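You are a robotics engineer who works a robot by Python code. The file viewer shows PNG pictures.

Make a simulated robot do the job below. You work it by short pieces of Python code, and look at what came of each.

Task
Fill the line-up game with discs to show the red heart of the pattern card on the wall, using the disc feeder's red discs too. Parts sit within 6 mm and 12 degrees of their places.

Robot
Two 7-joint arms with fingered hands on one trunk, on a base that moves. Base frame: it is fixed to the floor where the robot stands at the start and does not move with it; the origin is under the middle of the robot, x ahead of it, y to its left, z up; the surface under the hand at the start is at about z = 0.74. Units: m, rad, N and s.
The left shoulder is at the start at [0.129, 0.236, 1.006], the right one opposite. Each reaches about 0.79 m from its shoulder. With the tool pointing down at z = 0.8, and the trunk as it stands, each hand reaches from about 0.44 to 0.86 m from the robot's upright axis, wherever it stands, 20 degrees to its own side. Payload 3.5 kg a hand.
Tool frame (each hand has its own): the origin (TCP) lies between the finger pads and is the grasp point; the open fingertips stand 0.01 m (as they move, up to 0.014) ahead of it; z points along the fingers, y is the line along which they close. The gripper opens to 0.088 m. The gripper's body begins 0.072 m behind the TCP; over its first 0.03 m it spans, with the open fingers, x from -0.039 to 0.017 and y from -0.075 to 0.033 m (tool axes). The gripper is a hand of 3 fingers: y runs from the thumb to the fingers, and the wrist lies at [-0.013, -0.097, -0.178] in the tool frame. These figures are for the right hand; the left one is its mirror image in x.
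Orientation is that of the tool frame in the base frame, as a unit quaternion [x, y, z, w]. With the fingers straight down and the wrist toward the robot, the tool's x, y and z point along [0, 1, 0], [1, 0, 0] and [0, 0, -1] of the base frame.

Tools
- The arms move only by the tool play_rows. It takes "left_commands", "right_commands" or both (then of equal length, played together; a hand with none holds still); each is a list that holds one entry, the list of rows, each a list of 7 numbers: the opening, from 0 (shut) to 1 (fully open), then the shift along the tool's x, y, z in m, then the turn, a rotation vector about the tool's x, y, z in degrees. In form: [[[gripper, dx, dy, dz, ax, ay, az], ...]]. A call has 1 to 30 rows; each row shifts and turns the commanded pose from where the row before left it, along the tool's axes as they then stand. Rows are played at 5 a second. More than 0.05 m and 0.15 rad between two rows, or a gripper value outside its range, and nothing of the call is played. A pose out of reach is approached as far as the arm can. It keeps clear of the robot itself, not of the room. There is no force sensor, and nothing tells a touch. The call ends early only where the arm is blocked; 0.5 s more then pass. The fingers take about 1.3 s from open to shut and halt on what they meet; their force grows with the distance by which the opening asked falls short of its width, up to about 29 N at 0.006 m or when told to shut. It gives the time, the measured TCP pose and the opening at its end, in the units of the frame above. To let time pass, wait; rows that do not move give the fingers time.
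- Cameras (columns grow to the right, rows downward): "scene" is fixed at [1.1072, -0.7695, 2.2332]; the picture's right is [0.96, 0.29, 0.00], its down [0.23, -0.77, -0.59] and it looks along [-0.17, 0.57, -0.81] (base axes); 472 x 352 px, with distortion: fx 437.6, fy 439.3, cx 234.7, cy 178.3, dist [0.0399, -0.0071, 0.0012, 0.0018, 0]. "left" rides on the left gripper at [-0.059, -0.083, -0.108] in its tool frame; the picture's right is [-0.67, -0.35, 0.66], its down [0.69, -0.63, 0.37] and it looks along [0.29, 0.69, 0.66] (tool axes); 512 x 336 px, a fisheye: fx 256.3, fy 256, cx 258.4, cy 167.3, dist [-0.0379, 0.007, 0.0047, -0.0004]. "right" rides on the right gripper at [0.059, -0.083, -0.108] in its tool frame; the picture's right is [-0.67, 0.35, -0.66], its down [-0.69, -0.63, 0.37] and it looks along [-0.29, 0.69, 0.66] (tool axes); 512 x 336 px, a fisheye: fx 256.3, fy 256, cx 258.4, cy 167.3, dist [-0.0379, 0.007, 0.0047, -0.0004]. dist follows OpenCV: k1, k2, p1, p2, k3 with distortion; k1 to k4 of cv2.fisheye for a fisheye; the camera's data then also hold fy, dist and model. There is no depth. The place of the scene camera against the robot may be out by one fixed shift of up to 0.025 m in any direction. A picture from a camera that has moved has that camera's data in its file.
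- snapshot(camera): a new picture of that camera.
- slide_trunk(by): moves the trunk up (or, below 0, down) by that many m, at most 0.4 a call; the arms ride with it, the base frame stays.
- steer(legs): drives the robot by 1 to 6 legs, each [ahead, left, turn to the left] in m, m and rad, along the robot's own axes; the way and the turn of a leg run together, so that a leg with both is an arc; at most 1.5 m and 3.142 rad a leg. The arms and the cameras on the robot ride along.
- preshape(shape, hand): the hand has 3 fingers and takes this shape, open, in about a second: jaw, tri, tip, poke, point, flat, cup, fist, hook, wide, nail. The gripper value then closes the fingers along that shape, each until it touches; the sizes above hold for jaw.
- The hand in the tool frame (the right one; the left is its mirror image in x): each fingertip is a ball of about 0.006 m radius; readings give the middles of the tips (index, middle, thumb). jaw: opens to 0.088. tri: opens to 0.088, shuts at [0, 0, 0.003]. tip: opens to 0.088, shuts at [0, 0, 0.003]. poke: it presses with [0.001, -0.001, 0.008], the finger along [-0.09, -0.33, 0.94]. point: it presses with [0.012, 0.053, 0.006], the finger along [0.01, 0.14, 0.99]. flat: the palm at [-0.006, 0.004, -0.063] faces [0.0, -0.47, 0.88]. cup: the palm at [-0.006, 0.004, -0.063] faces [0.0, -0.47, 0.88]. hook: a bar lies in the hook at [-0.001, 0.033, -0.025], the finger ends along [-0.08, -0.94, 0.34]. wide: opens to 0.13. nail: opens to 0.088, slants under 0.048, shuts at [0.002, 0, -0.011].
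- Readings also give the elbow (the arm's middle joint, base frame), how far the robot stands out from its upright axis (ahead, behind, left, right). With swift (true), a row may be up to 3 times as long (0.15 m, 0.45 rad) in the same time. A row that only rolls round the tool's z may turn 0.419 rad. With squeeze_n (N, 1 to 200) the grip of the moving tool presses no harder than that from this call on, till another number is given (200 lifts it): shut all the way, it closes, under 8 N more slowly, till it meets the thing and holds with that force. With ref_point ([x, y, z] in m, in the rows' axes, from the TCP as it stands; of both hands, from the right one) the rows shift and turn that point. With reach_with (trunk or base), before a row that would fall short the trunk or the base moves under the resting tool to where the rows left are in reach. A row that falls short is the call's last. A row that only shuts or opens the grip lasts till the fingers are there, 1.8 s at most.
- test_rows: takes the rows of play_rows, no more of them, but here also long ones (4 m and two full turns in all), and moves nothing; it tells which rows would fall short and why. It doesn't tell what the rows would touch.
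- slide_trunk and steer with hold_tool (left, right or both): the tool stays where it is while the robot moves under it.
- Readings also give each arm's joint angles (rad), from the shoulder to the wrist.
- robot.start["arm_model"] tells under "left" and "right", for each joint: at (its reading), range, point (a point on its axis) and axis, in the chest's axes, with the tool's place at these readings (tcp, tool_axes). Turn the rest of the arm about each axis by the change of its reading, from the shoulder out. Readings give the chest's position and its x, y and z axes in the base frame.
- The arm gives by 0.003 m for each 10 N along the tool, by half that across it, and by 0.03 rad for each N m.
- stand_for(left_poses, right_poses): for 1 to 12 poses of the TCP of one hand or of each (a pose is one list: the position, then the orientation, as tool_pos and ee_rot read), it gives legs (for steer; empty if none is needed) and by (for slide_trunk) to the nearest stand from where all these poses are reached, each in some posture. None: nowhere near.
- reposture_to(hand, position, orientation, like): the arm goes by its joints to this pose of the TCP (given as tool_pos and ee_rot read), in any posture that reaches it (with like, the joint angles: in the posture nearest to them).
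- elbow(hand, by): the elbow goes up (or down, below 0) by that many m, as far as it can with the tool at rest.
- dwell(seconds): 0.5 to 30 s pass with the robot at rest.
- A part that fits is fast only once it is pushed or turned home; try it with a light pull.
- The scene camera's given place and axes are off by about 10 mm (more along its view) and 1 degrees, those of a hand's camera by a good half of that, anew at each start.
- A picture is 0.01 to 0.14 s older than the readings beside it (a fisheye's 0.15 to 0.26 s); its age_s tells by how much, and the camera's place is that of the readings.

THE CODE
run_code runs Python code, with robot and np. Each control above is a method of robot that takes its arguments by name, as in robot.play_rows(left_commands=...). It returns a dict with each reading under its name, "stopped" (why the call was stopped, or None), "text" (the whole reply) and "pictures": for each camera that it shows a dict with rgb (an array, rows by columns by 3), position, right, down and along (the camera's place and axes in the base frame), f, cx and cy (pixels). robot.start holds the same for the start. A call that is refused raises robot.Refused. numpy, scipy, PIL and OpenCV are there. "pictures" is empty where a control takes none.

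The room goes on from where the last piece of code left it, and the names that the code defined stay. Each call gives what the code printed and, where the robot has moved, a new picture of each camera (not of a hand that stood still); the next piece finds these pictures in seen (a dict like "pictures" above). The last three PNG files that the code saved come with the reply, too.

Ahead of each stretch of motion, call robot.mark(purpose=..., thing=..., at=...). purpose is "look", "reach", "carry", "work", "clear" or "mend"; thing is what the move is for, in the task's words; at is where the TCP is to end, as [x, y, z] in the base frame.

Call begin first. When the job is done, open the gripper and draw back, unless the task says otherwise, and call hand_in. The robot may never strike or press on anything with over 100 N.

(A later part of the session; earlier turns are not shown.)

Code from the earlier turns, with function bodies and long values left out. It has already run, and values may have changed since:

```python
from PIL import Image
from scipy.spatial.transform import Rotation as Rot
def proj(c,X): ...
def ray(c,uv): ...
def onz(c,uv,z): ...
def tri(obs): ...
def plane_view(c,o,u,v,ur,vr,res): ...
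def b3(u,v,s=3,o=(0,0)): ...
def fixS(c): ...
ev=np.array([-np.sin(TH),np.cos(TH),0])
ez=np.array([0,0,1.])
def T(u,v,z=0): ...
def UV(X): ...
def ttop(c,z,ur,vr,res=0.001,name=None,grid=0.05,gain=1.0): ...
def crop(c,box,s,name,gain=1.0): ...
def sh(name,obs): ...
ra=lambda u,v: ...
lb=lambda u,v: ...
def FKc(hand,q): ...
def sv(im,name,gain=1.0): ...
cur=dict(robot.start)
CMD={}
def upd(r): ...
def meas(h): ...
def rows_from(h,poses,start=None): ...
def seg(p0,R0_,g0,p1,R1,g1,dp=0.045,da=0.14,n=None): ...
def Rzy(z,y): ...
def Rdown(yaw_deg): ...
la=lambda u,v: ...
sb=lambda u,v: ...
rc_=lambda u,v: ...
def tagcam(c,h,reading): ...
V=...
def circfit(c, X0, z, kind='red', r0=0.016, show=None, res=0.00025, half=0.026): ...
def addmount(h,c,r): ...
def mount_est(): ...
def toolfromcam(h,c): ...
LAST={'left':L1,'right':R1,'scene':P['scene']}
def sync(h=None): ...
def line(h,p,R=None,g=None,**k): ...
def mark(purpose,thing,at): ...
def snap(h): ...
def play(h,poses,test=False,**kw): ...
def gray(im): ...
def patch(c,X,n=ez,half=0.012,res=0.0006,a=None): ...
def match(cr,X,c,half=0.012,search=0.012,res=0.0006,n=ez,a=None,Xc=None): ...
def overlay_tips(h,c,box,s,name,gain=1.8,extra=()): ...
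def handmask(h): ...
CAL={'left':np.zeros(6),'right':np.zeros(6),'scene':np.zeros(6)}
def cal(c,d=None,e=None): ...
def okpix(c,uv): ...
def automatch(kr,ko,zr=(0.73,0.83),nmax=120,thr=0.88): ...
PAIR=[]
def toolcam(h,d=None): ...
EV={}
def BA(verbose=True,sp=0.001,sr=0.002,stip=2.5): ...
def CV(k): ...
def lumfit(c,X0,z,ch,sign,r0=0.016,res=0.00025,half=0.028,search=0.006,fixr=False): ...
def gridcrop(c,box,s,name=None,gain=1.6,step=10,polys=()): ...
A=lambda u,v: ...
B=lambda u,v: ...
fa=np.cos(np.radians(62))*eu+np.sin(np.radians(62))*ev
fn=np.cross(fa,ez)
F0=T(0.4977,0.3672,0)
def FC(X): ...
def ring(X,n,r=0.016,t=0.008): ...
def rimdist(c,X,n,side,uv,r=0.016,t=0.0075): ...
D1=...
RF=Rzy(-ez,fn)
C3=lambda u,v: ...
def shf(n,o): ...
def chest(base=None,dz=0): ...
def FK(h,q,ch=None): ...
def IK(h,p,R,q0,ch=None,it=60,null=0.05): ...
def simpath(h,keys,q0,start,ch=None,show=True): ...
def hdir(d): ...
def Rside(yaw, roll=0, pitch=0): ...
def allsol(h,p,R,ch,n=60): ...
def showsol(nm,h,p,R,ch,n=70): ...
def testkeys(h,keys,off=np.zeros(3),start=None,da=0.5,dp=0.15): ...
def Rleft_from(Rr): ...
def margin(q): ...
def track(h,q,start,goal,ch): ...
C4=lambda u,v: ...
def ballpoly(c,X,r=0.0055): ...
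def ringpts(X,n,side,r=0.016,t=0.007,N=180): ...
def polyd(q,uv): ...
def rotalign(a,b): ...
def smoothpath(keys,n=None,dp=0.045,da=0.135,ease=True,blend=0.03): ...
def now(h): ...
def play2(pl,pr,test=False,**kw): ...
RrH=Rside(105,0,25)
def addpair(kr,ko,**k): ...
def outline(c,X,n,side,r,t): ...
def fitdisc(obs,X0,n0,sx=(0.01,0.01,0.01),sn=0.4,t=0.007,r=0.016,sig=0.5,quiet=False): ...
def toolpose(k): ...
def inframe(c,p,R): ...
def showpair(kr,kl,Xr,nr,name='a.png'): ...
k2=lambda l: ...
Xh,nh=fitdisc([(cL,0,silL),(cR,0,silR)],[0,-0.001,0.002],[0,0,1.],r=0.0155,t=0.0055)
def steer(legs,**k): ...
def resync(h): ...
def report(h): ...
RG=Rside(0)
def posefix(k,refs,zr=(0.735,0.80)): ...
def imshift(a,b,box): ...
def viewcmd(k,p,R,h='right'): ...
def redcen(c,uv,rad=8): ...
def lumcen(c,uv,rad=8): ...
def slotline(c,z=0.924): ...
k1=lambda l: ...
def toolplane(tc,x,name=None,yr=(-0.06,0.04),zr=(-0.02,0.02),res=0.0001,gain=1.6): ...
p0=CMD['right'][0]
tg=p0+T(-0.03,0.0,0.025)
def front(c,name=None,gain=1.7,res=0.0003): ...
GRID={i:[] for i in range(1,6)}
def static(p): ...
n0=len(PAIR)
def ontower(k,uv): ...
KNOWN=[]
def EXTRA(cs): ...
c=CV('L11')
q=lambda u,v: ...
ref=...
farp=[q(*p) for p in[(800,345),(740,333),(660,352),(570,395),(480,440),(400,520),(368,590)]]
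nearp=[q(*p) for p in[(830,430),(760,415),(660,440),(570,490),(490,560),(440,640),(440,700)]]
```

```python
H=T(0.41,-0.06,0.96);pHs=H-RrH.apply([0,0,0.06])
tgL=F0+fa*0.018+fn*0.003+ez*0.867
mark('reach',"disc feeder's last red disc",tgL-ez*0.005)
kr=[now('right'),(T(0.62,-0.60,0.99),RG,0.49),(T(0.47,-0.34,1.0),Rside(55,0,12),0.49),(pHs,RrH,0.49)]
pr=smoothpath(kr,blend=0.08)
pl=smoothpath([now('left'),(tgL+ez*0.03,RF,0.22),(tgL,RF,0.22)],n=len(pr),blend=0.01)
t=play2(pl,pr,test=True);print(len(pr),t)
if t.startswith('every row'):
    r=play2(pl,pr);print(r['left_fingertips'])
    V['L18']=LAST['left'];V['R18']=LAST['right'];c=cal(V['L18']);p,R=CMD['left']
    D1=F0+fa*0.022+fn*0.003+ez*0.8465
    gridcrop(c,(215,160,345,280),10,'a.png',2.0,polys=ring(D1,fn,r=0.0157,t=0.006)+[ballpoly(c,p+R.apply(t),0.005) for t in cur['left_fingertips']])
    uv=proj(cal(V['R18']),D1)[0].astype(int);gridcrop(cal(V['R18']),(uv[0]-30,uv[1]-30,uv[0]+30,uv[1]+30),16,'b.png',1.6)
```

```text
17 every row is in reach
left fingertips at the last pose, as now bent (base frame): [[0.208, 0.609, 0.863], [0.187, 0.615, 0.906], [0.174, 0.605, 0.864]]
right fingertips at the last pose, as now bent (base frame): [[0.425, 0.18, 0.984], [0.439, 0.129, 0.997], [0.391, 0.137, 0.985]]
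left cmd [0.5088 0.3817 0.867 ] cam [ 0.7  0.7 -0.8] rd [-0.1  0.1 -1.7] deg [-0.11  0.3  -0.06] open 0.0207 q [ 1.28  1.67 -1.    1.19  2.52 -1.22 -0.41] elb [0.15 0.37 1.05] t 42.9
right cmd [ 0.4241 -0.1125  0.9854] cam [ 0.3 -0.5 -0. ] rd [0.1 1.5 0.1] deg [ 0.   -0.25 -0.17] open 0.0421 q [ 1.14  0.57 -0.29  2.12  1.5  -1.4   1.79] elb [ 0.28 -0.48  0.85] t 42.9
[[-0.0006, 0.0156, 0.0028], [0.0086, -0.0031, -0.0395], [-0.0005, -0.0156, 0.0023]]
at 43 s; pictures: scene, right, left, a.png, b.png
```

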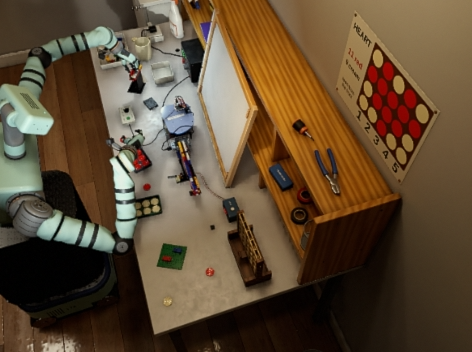

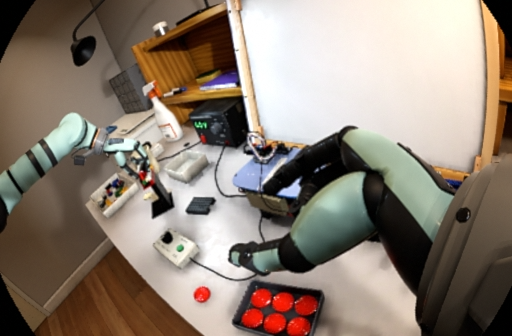

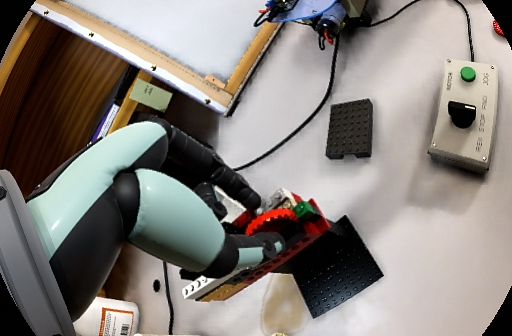

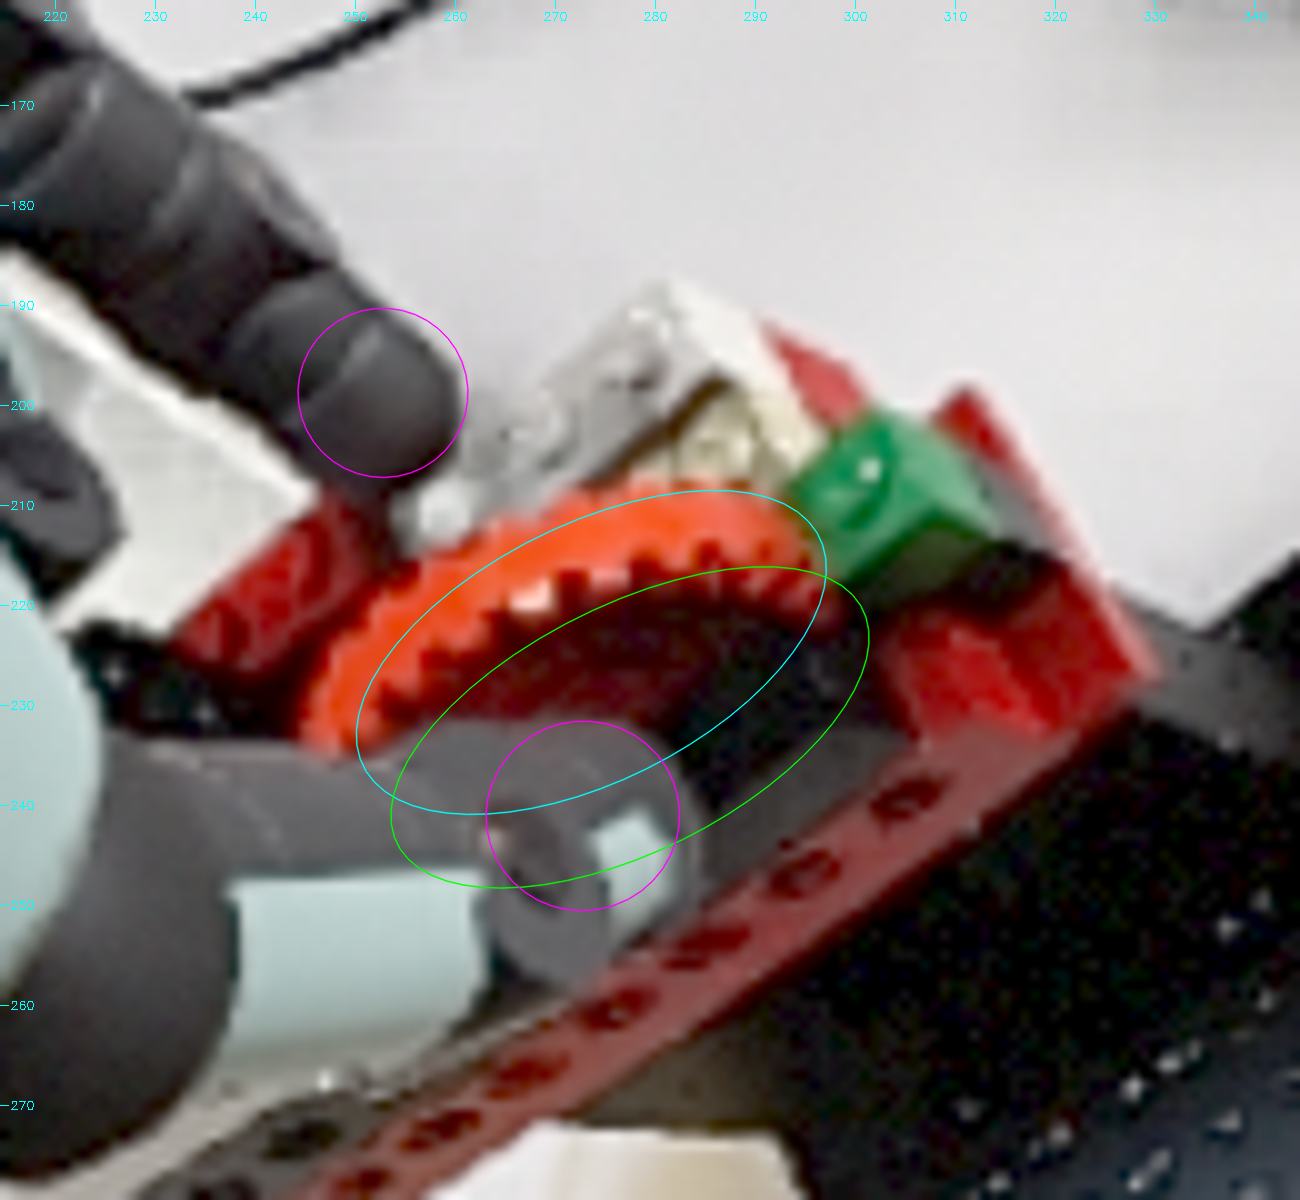

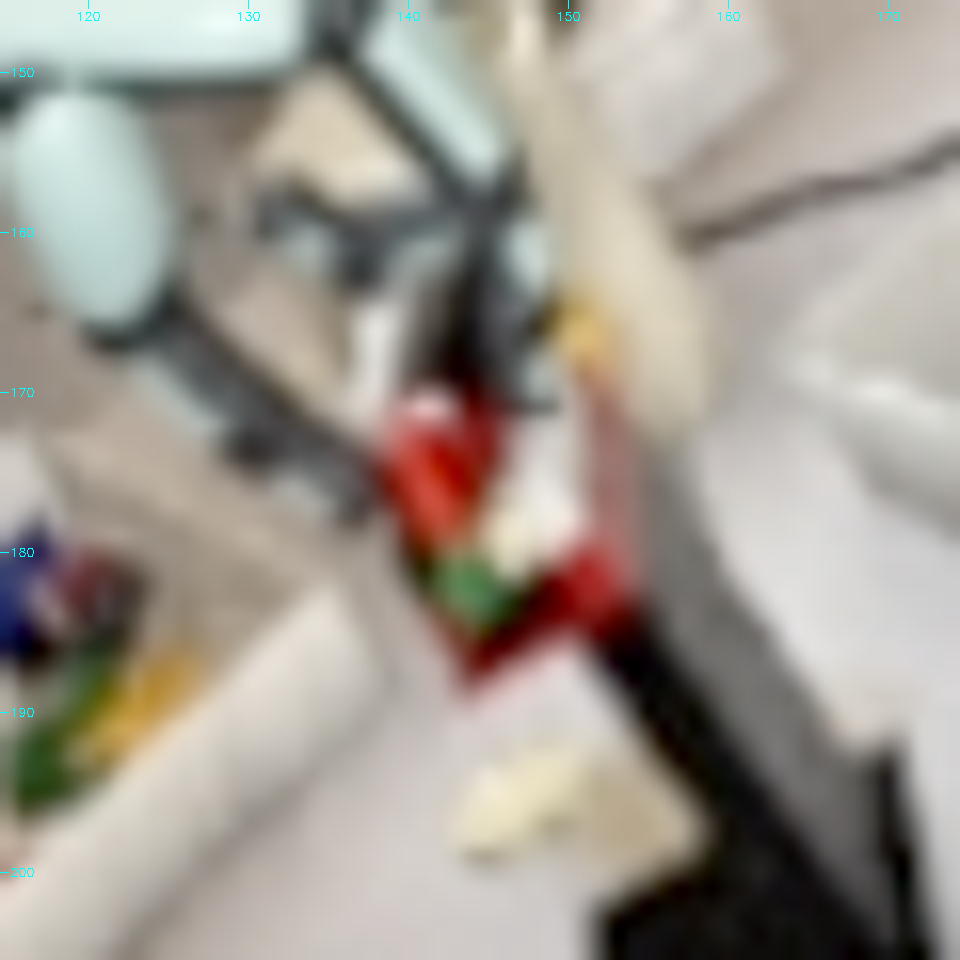

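```python
c18=viewcmd('L18',CMD['left'][0]+T(0,0,-0.0008),Rot.from_rotvec(T(*np.radians([-0.14,0.3,-0.05])))*RF,'left')
c11_=viewcmd('L11',T(0.5114,0.3853,0.9205)+T(0,0,-0.0008),Rot.from_rotvec(T(*np.radians([-0.14,0.3,-0.05])))*RF,'left')
q2=lambda u,v:b3(u,v,10,(215,160))
far2=[q2(*p) for p in[(740,482),(660,478),(580,490),(500,520),(420,562),(340,635),(303,710)]];near2=[q2(*p) for p in[(820,620),(760,590),(680,580),(590,595),(500,640),(420,700),(370,745)]]
X,n=fitdisc([(c11_,1,farp),(c11_,-1,nearp),(c18,1,far2),(c18,-1,near2)],D1,fn,r=0.0157,t=0.006,sn=0.1);print(FC(X),np.round([n@fa,n@fn,n[2]],3))
for nm,a,b in(('wb',(688,122),(668,278)),('wb2',(752,215),(718,372)),('rb',(362,335),(325,495)),('green stud',(880,335),(862,490))):
    Y,e=tri([(c11_,q(*a)),(c18,q2(*b))]);print(nm,FC(Y),e)
```

```text
disc [189.3 608.3 853.6] n [0.992 0.104 0.078] rms px 0.80 sd [0.5 0.4 0.8] [0.8 1.1]
[0.0201 0.0011 0.8536] [-0.028  0.997  0.078]
wb [0.0017 0.0194 0.8523] [array([-0.1,  0.1]), array([ 0.1, -0.2])]
wb2 [0.0014 0.0104 0.8541] [array([-0.1,  0.2]), array([ 0.1, -0.3])]
rb [0.0249 0.0187 0.8608] [array([-0. ,  0.2]), array([ 0.1, -0.2])]
green stud [0.     0.001  0.8484] [array([ 0.1, -0.3]), array([-0.1,  0.4])]
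at 43 s; pictures: none, as the robot has not moved
```

```python
tg=F0+fa*0.0175+fn*0.0022+ez*0.863
r=play('left',line('left',tg,n=2)+[(tg,RF,0.0)],squeeze_n=10);print(r['left_fingertips'])
a=gridcrop(LAST['left'],(215,160,345,280),7,None,2.0)
if 0.002<r['left_opening']<0.012:
    mark('carry',"disc feeder's last red disc",tg+ez*0.04)
    r=play('left',line('left',tg+ez*0.04,n=5));print(r['left_fingertips'])
V['L19']=LAST['left']
b=gridcrop(LAST['left'],(215,160,345,280),7,None,2.0);Image.fromarray(np.hstack([a,b])).save('a.png')
gridcrop(V['L19'],(235,190,320,255),16,'b.png',2.0);
```

```text
left cmd [0.5079 0.3816 0.863 ] cam [-1.1  1.6 -0.2] rd [-0.2  1.8 -1.1] deg [-0.25  0.12  0.07] open 0.0169 q [ 1.26  1.68 -1.    1.2   2.52 -1.2  -0.42] elb [0.14 0.38 1.05] t 44.9
[[-0.0009, 0.0152, 0.003], [0.008, -0.0033, -0.0444], [-0.001, -0.0108, 0.0011]]
at 45 s; pictures: scene, left, a.png, b.png
```

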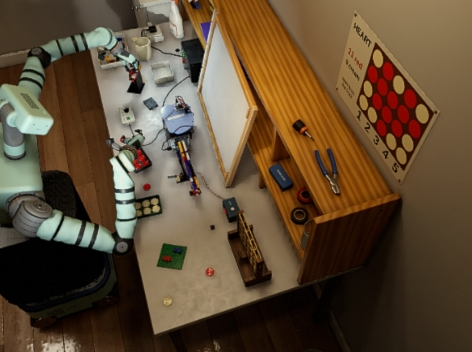

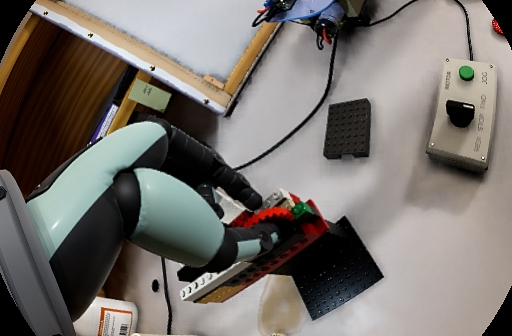

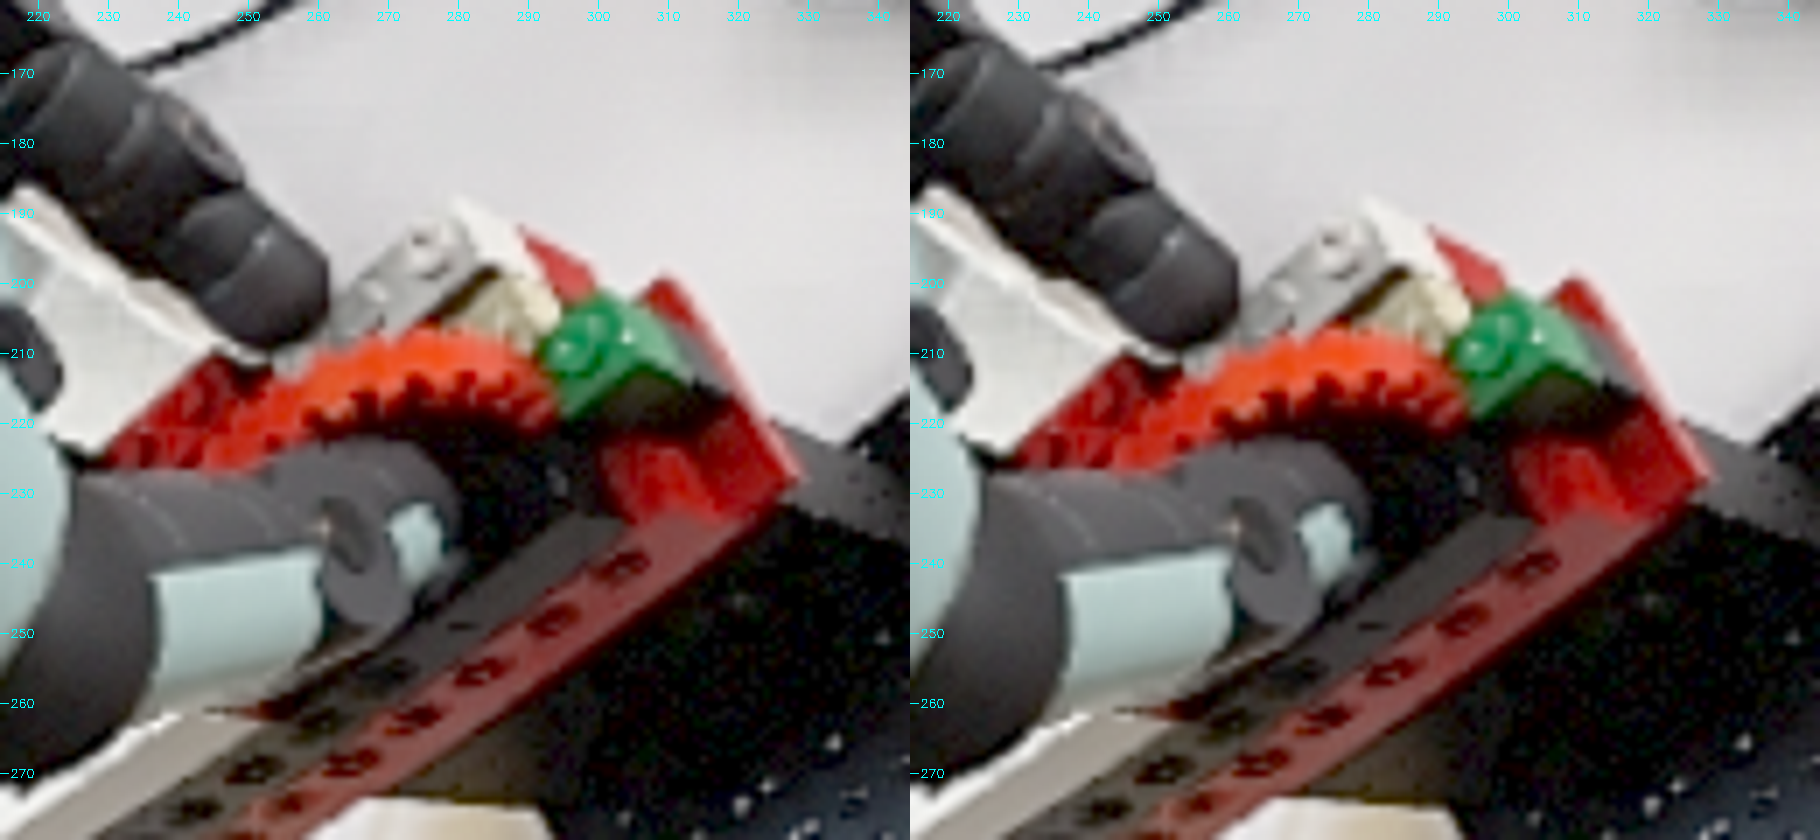

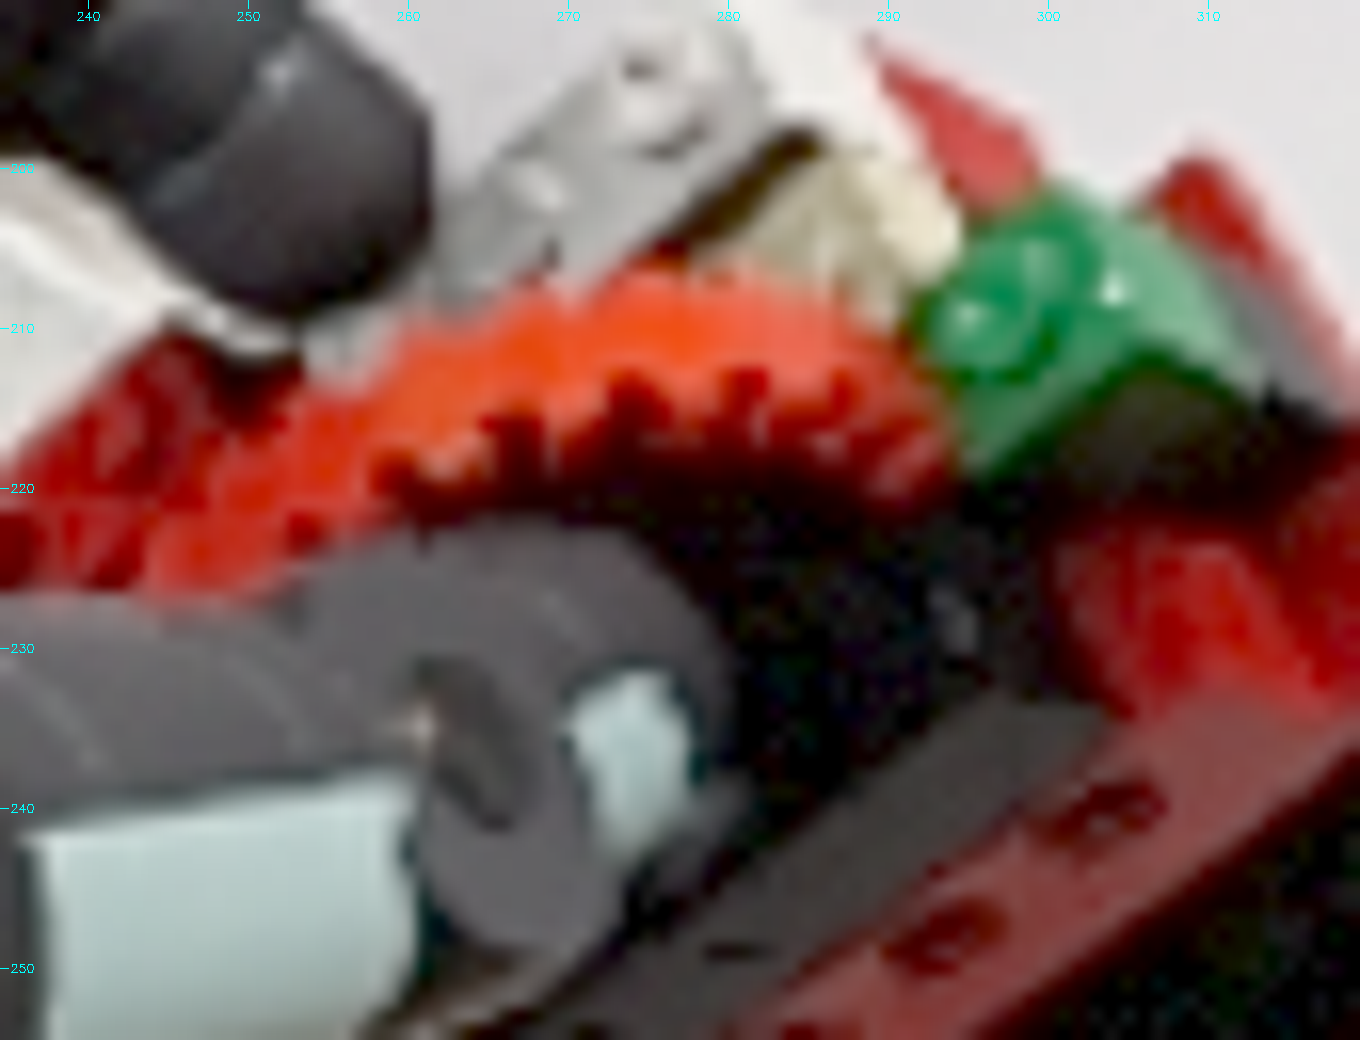

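```python
tg=CMD['left'][0]+ez*0.002-fa*0.0007
mark('mend',"disc feeder's last red disc",tg)
r=play('left',[(tg,RF,0.0)]*5);print(r['left_fingertips'])
V['L19']=LAST['left']
gridcrop(LAST['left'],(215,160,345,280),9,'a.png',2.0);
```

```text
left cmd [0.5075 0.381  0.865 ] cam [-0.7  0.4 -1.4] rd [ 0.3  1.2 -1.9] deg [-0.2   0.23  0.  ] open 0.0145 q [ 1.27  1.68 -1.    1.21  2.52 -1.2  -0.41] elb [0.14 0.37 1.05] t 46.3
[[-0.0008, 0.0114, 0.0022], [0.0082, -0.0021, -0.0491], [-0.0009, -0.0061, 0.0007]]
at 46 s; pictures: scene, a.png
```

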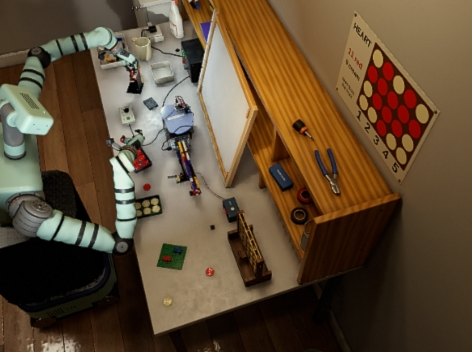

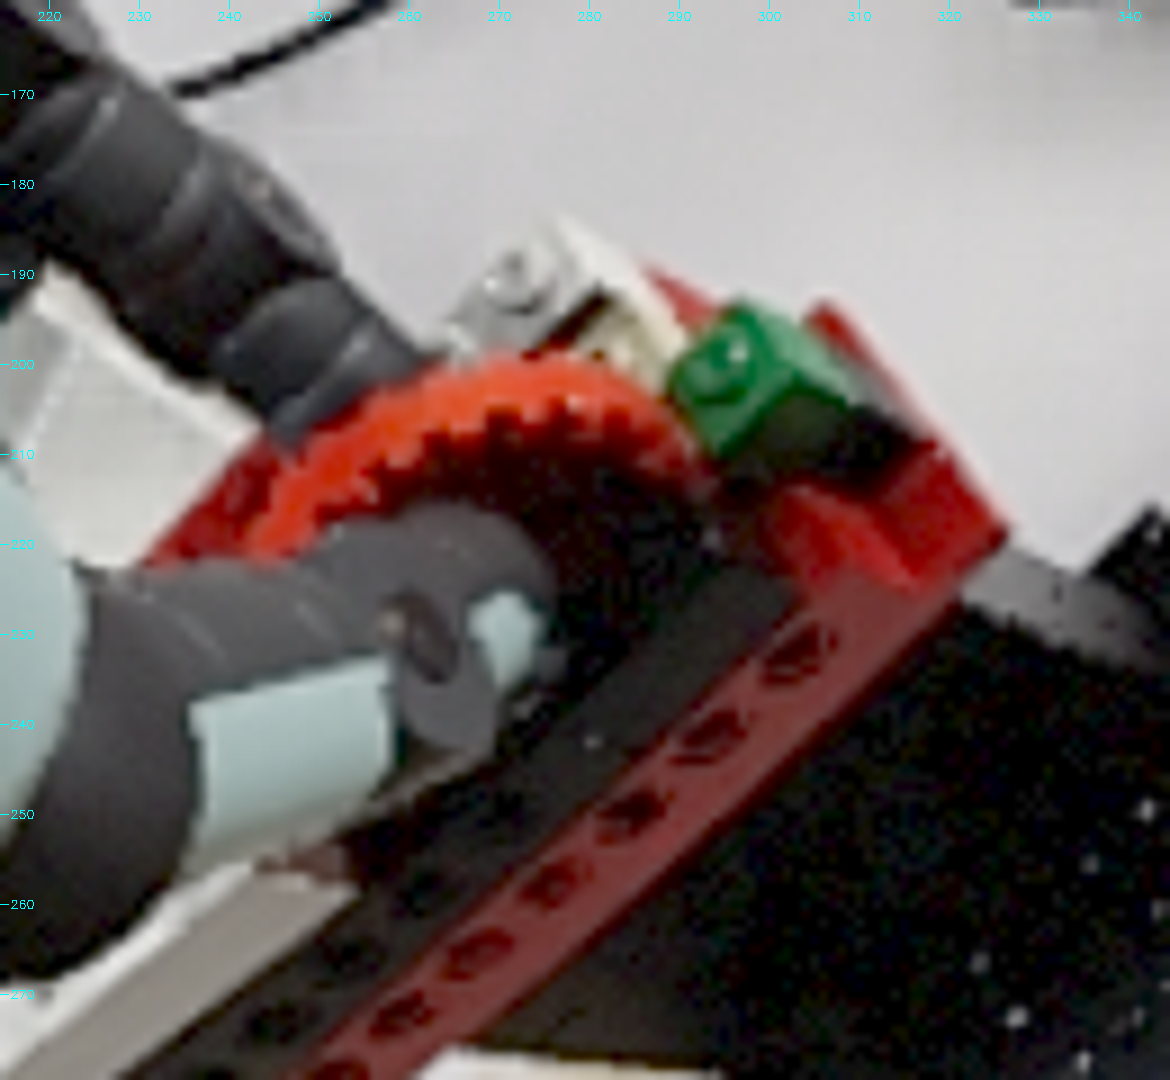

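```python
r=robot.snapshot(camera='left');print({k:r[k] for k in r if k in('left_fingertips','left_opening','clock')})
c=snap('left')
a=gridcrop(V['L18'],(170,150,400,336),4,None,2.0);b=gridcrop(c,(170,150,400,336),4,None,2.0);Image.fromarray(np.hstack([a,b])).save('a.png')
c2=snap('right');uv=proj(cal(V['R18']),D1)[0].astype(int);bx=(uv[0]-25,uv[1]-25,uv[0]+40,uv[1]+50)
a=gridcrop(V['R18'],bx,13,None,1.6);b=gridcrop(c2,bx,13,None,1.6);Image.fromarray(np.hstack([a,b])).save('b.png')
```

```text
{}
at 46 s; pictures: a.png, b.png
```

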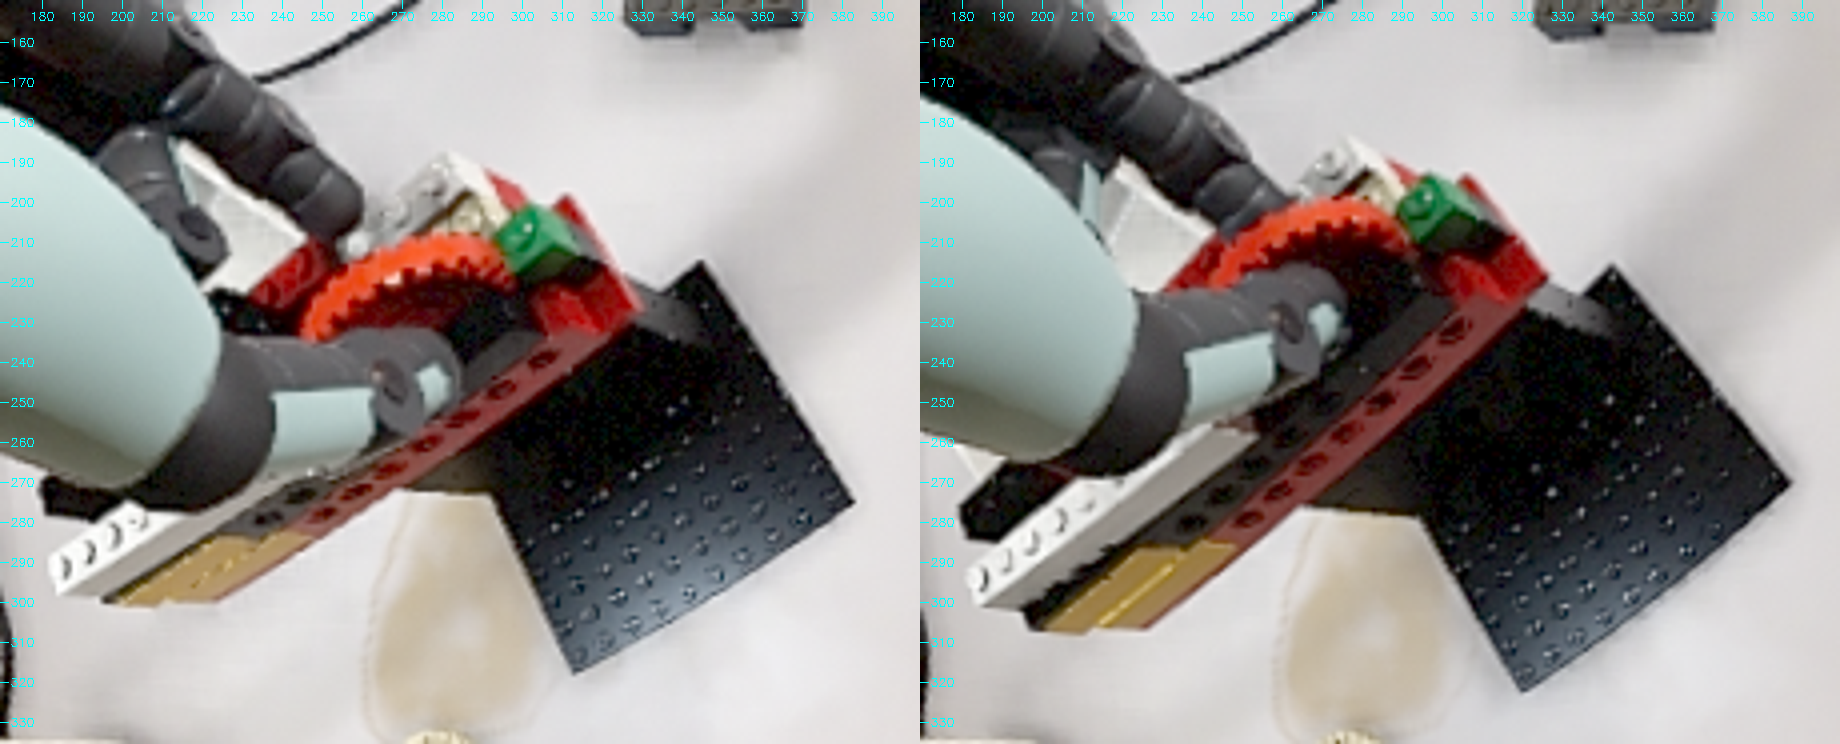

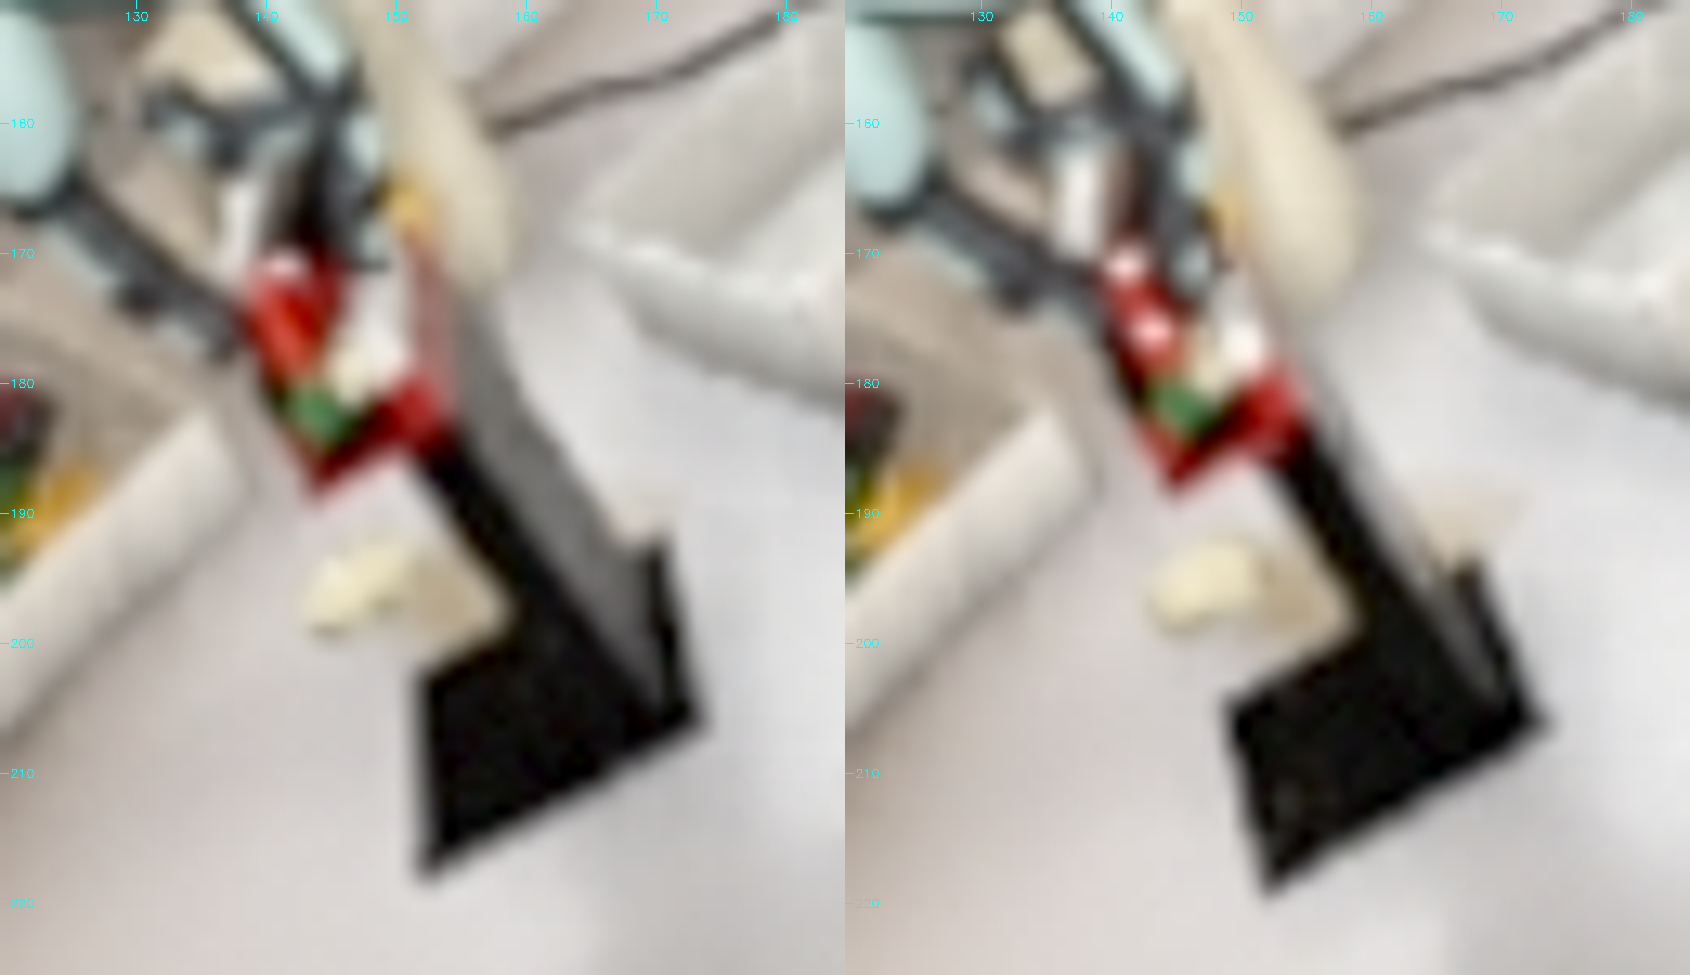

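```python
r=robot.dwell(seconds=1.0);upd(r);print(r['left_fingertips'],r['left_opening'],UV(np.array(r['left_tool_pos'])-CMD['left'][0]))
c=snap('left');V['L20']=c
gridcrop(c,(225,180,315,260),14,'a.png',2.4);
```

```text
[[-0.0003, 0.0113, 0.0035], [0.0082, -0.0021, -0.0491], [-0.0009, -0.0061, 0.0007]] 0.0126 [ 0.00022593  0.0011461  -0.0018    ]
at 47 s; pictures: scene, a.png
```

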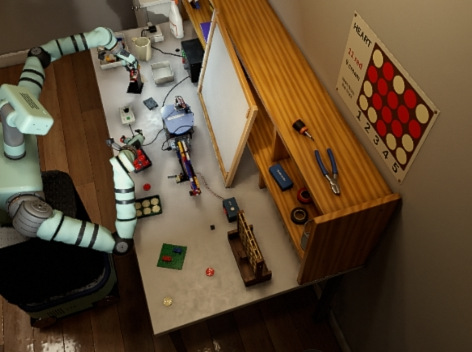

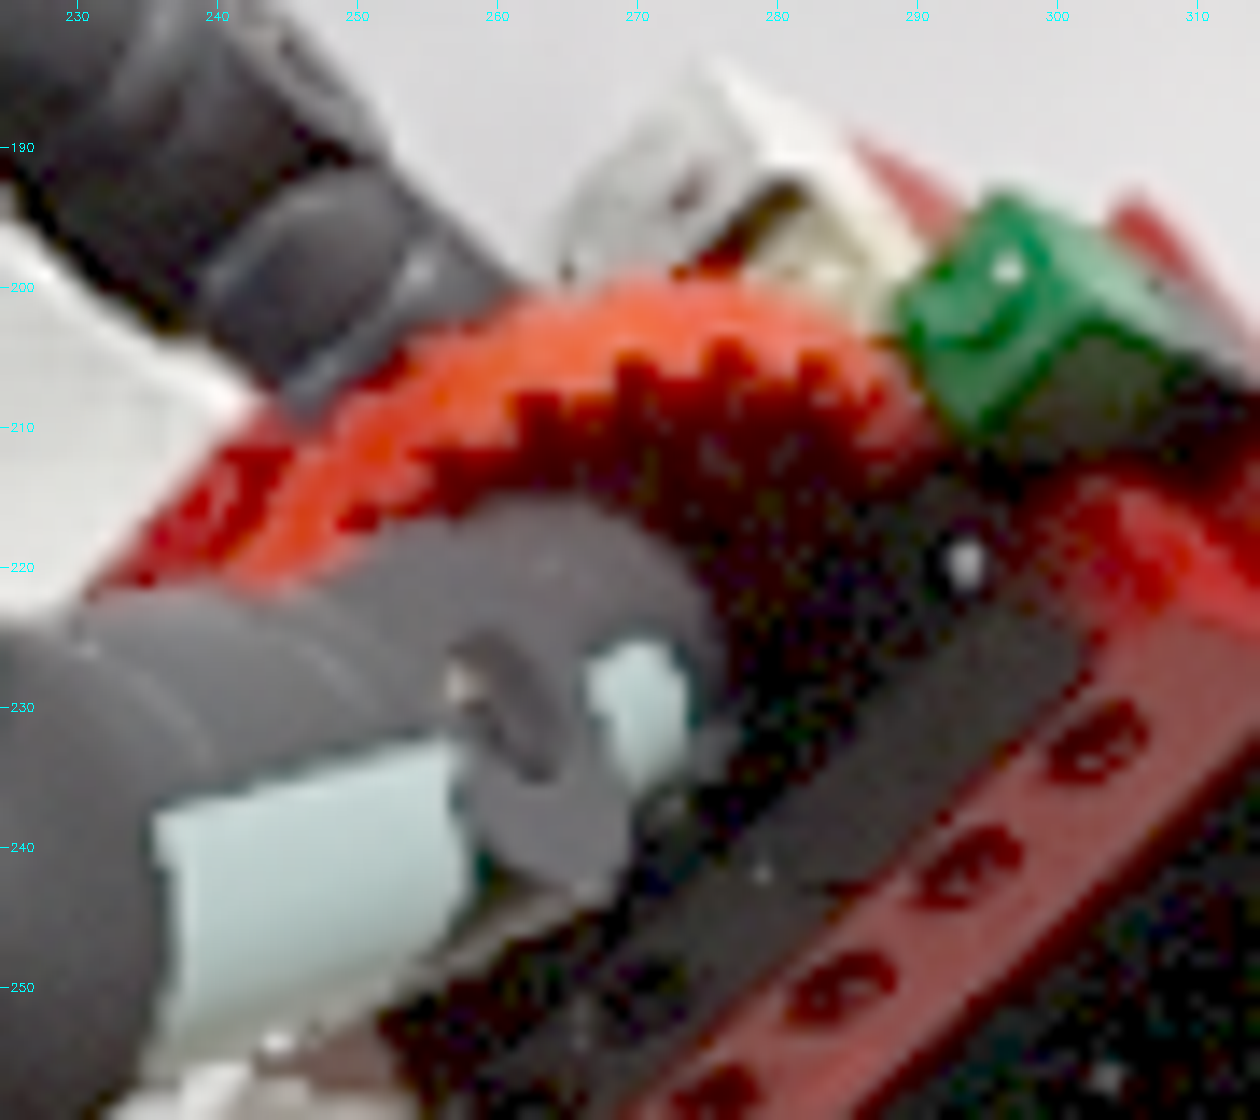

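```python
tc=toolcam('left');tc['rgb']=V['L20']['rgb'];q3=lambda u,v:b3(u,v,14,(225,180))
far3=[q3(*p) for p in[(820,300),(730,278),(640,272),(520,295),(430,345),(330,410),(225,570)]];near3=[q3(*p) for p in[(900,470),(830,395),(740,385),(640,395),(540,425),(440,470),(350,520)]]
for y in(0.001,0.0025,0.004):
    X,n=fitdisc([(tc,1,far3),(tc,-1,near3)],[0.003,y,0.014],[0,1,0],sx=(0.005,0.0002,0.005),r=0.0157,t=0.006,sn=0.15)
tc['rgb']=V['L6']['rgb'];k=lambda l:[b3(u,v,16,(235,190)) for u,v in l]
far6=k([(225,490),(300,375),(380,305),(470,265),(590,243),(700,225),(800,220),(920,232),(1000,275)]);near6=k([(500,432),(610,400),(730,375),(850,362),(1080,450),(1098,510),(1070,590),(1015,650),(940,705),(800,775),(720,805)])
for y in(-0.0013,0.0005): fitdisc([(tc,1,far6),(tc,-1,near6)],[0,y,0.014],[0,1,0],sx=(0.005,0.0002,0.005),r=0.0157,t=0.006,sn=0.15)
```

```text
disc [0.8 1.  9.9] n [-0.036  0.989  0.145] rms px 0.82 sd [0.5 0.2 0.5] [2.1 1.6]
disc [ 1.6  2.5 11.3] n [-0.036  0.992  0.123] rms px 0.79 sd [0.5 0.2 0.5] [2.  1.6]
disc [ 2.5  4.  12.8] n [-0.042  0.994  0.102] rms px 0.74 sd [0.5 0.2 0.5] [2.  1.6]
disc [-2.1 -1.3 12.6] n [-0.18   0.98   0.084] rms px 0.36 sd [0.2 0.2 0.4] [1.1 0.5]
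disc [-1.1  0.4 15.1] n [-0.191  0.976  0.103] rms px 0.46 sd [0.2 0.2 0.4] [1.3 0.6]
at 47 s; pictures: none, as the robot has not moved
```

```python
tg=CMD['left'][0]+ez*0.004
mark('carry',"disc feeder's last red disc",tg)
r=play('left',line('left',tg,n=3)+[(tg,RF,0.0)]*3);print(r['left_fingertips'])
V['L21']=LAST['left']
a=gridcrop(V['L20'],(170,150,400,336),4,None,2.0);b=gridcrop(V['L21'],(170,150,400,336),4,None,2.0);Image.fromarray(np.hstack([a,b])).save('a.png')
c3=snap('right');a=gridcrop(c2,bx,13,None,1.6);b=gridcrop(c3,bx,13,None,1.6);Image.fromarray(np.hstack([a,b])).save('b.png')
```

```text
left cmd [0.5075 0.381  0.869 ] cam [ 0.1  0.4 -1.5] rd [ 0.7 -0.1 -1.6] deg [-0.2   0.41 -0.  ] open 0.0118 q [ 1.28  1.68 -0.99  1.2   2.51 -1.22 -0.4 ] elb [0.14 0.37 1.05] t 48.6
[[-0.0013, 0.0084, 0.0018], [0.0082, -0.0021, -0.0491], [-0.0009, -0.0061, 0.0007]]
at 49 s; pictures: scene, left, a.png, b.png
```

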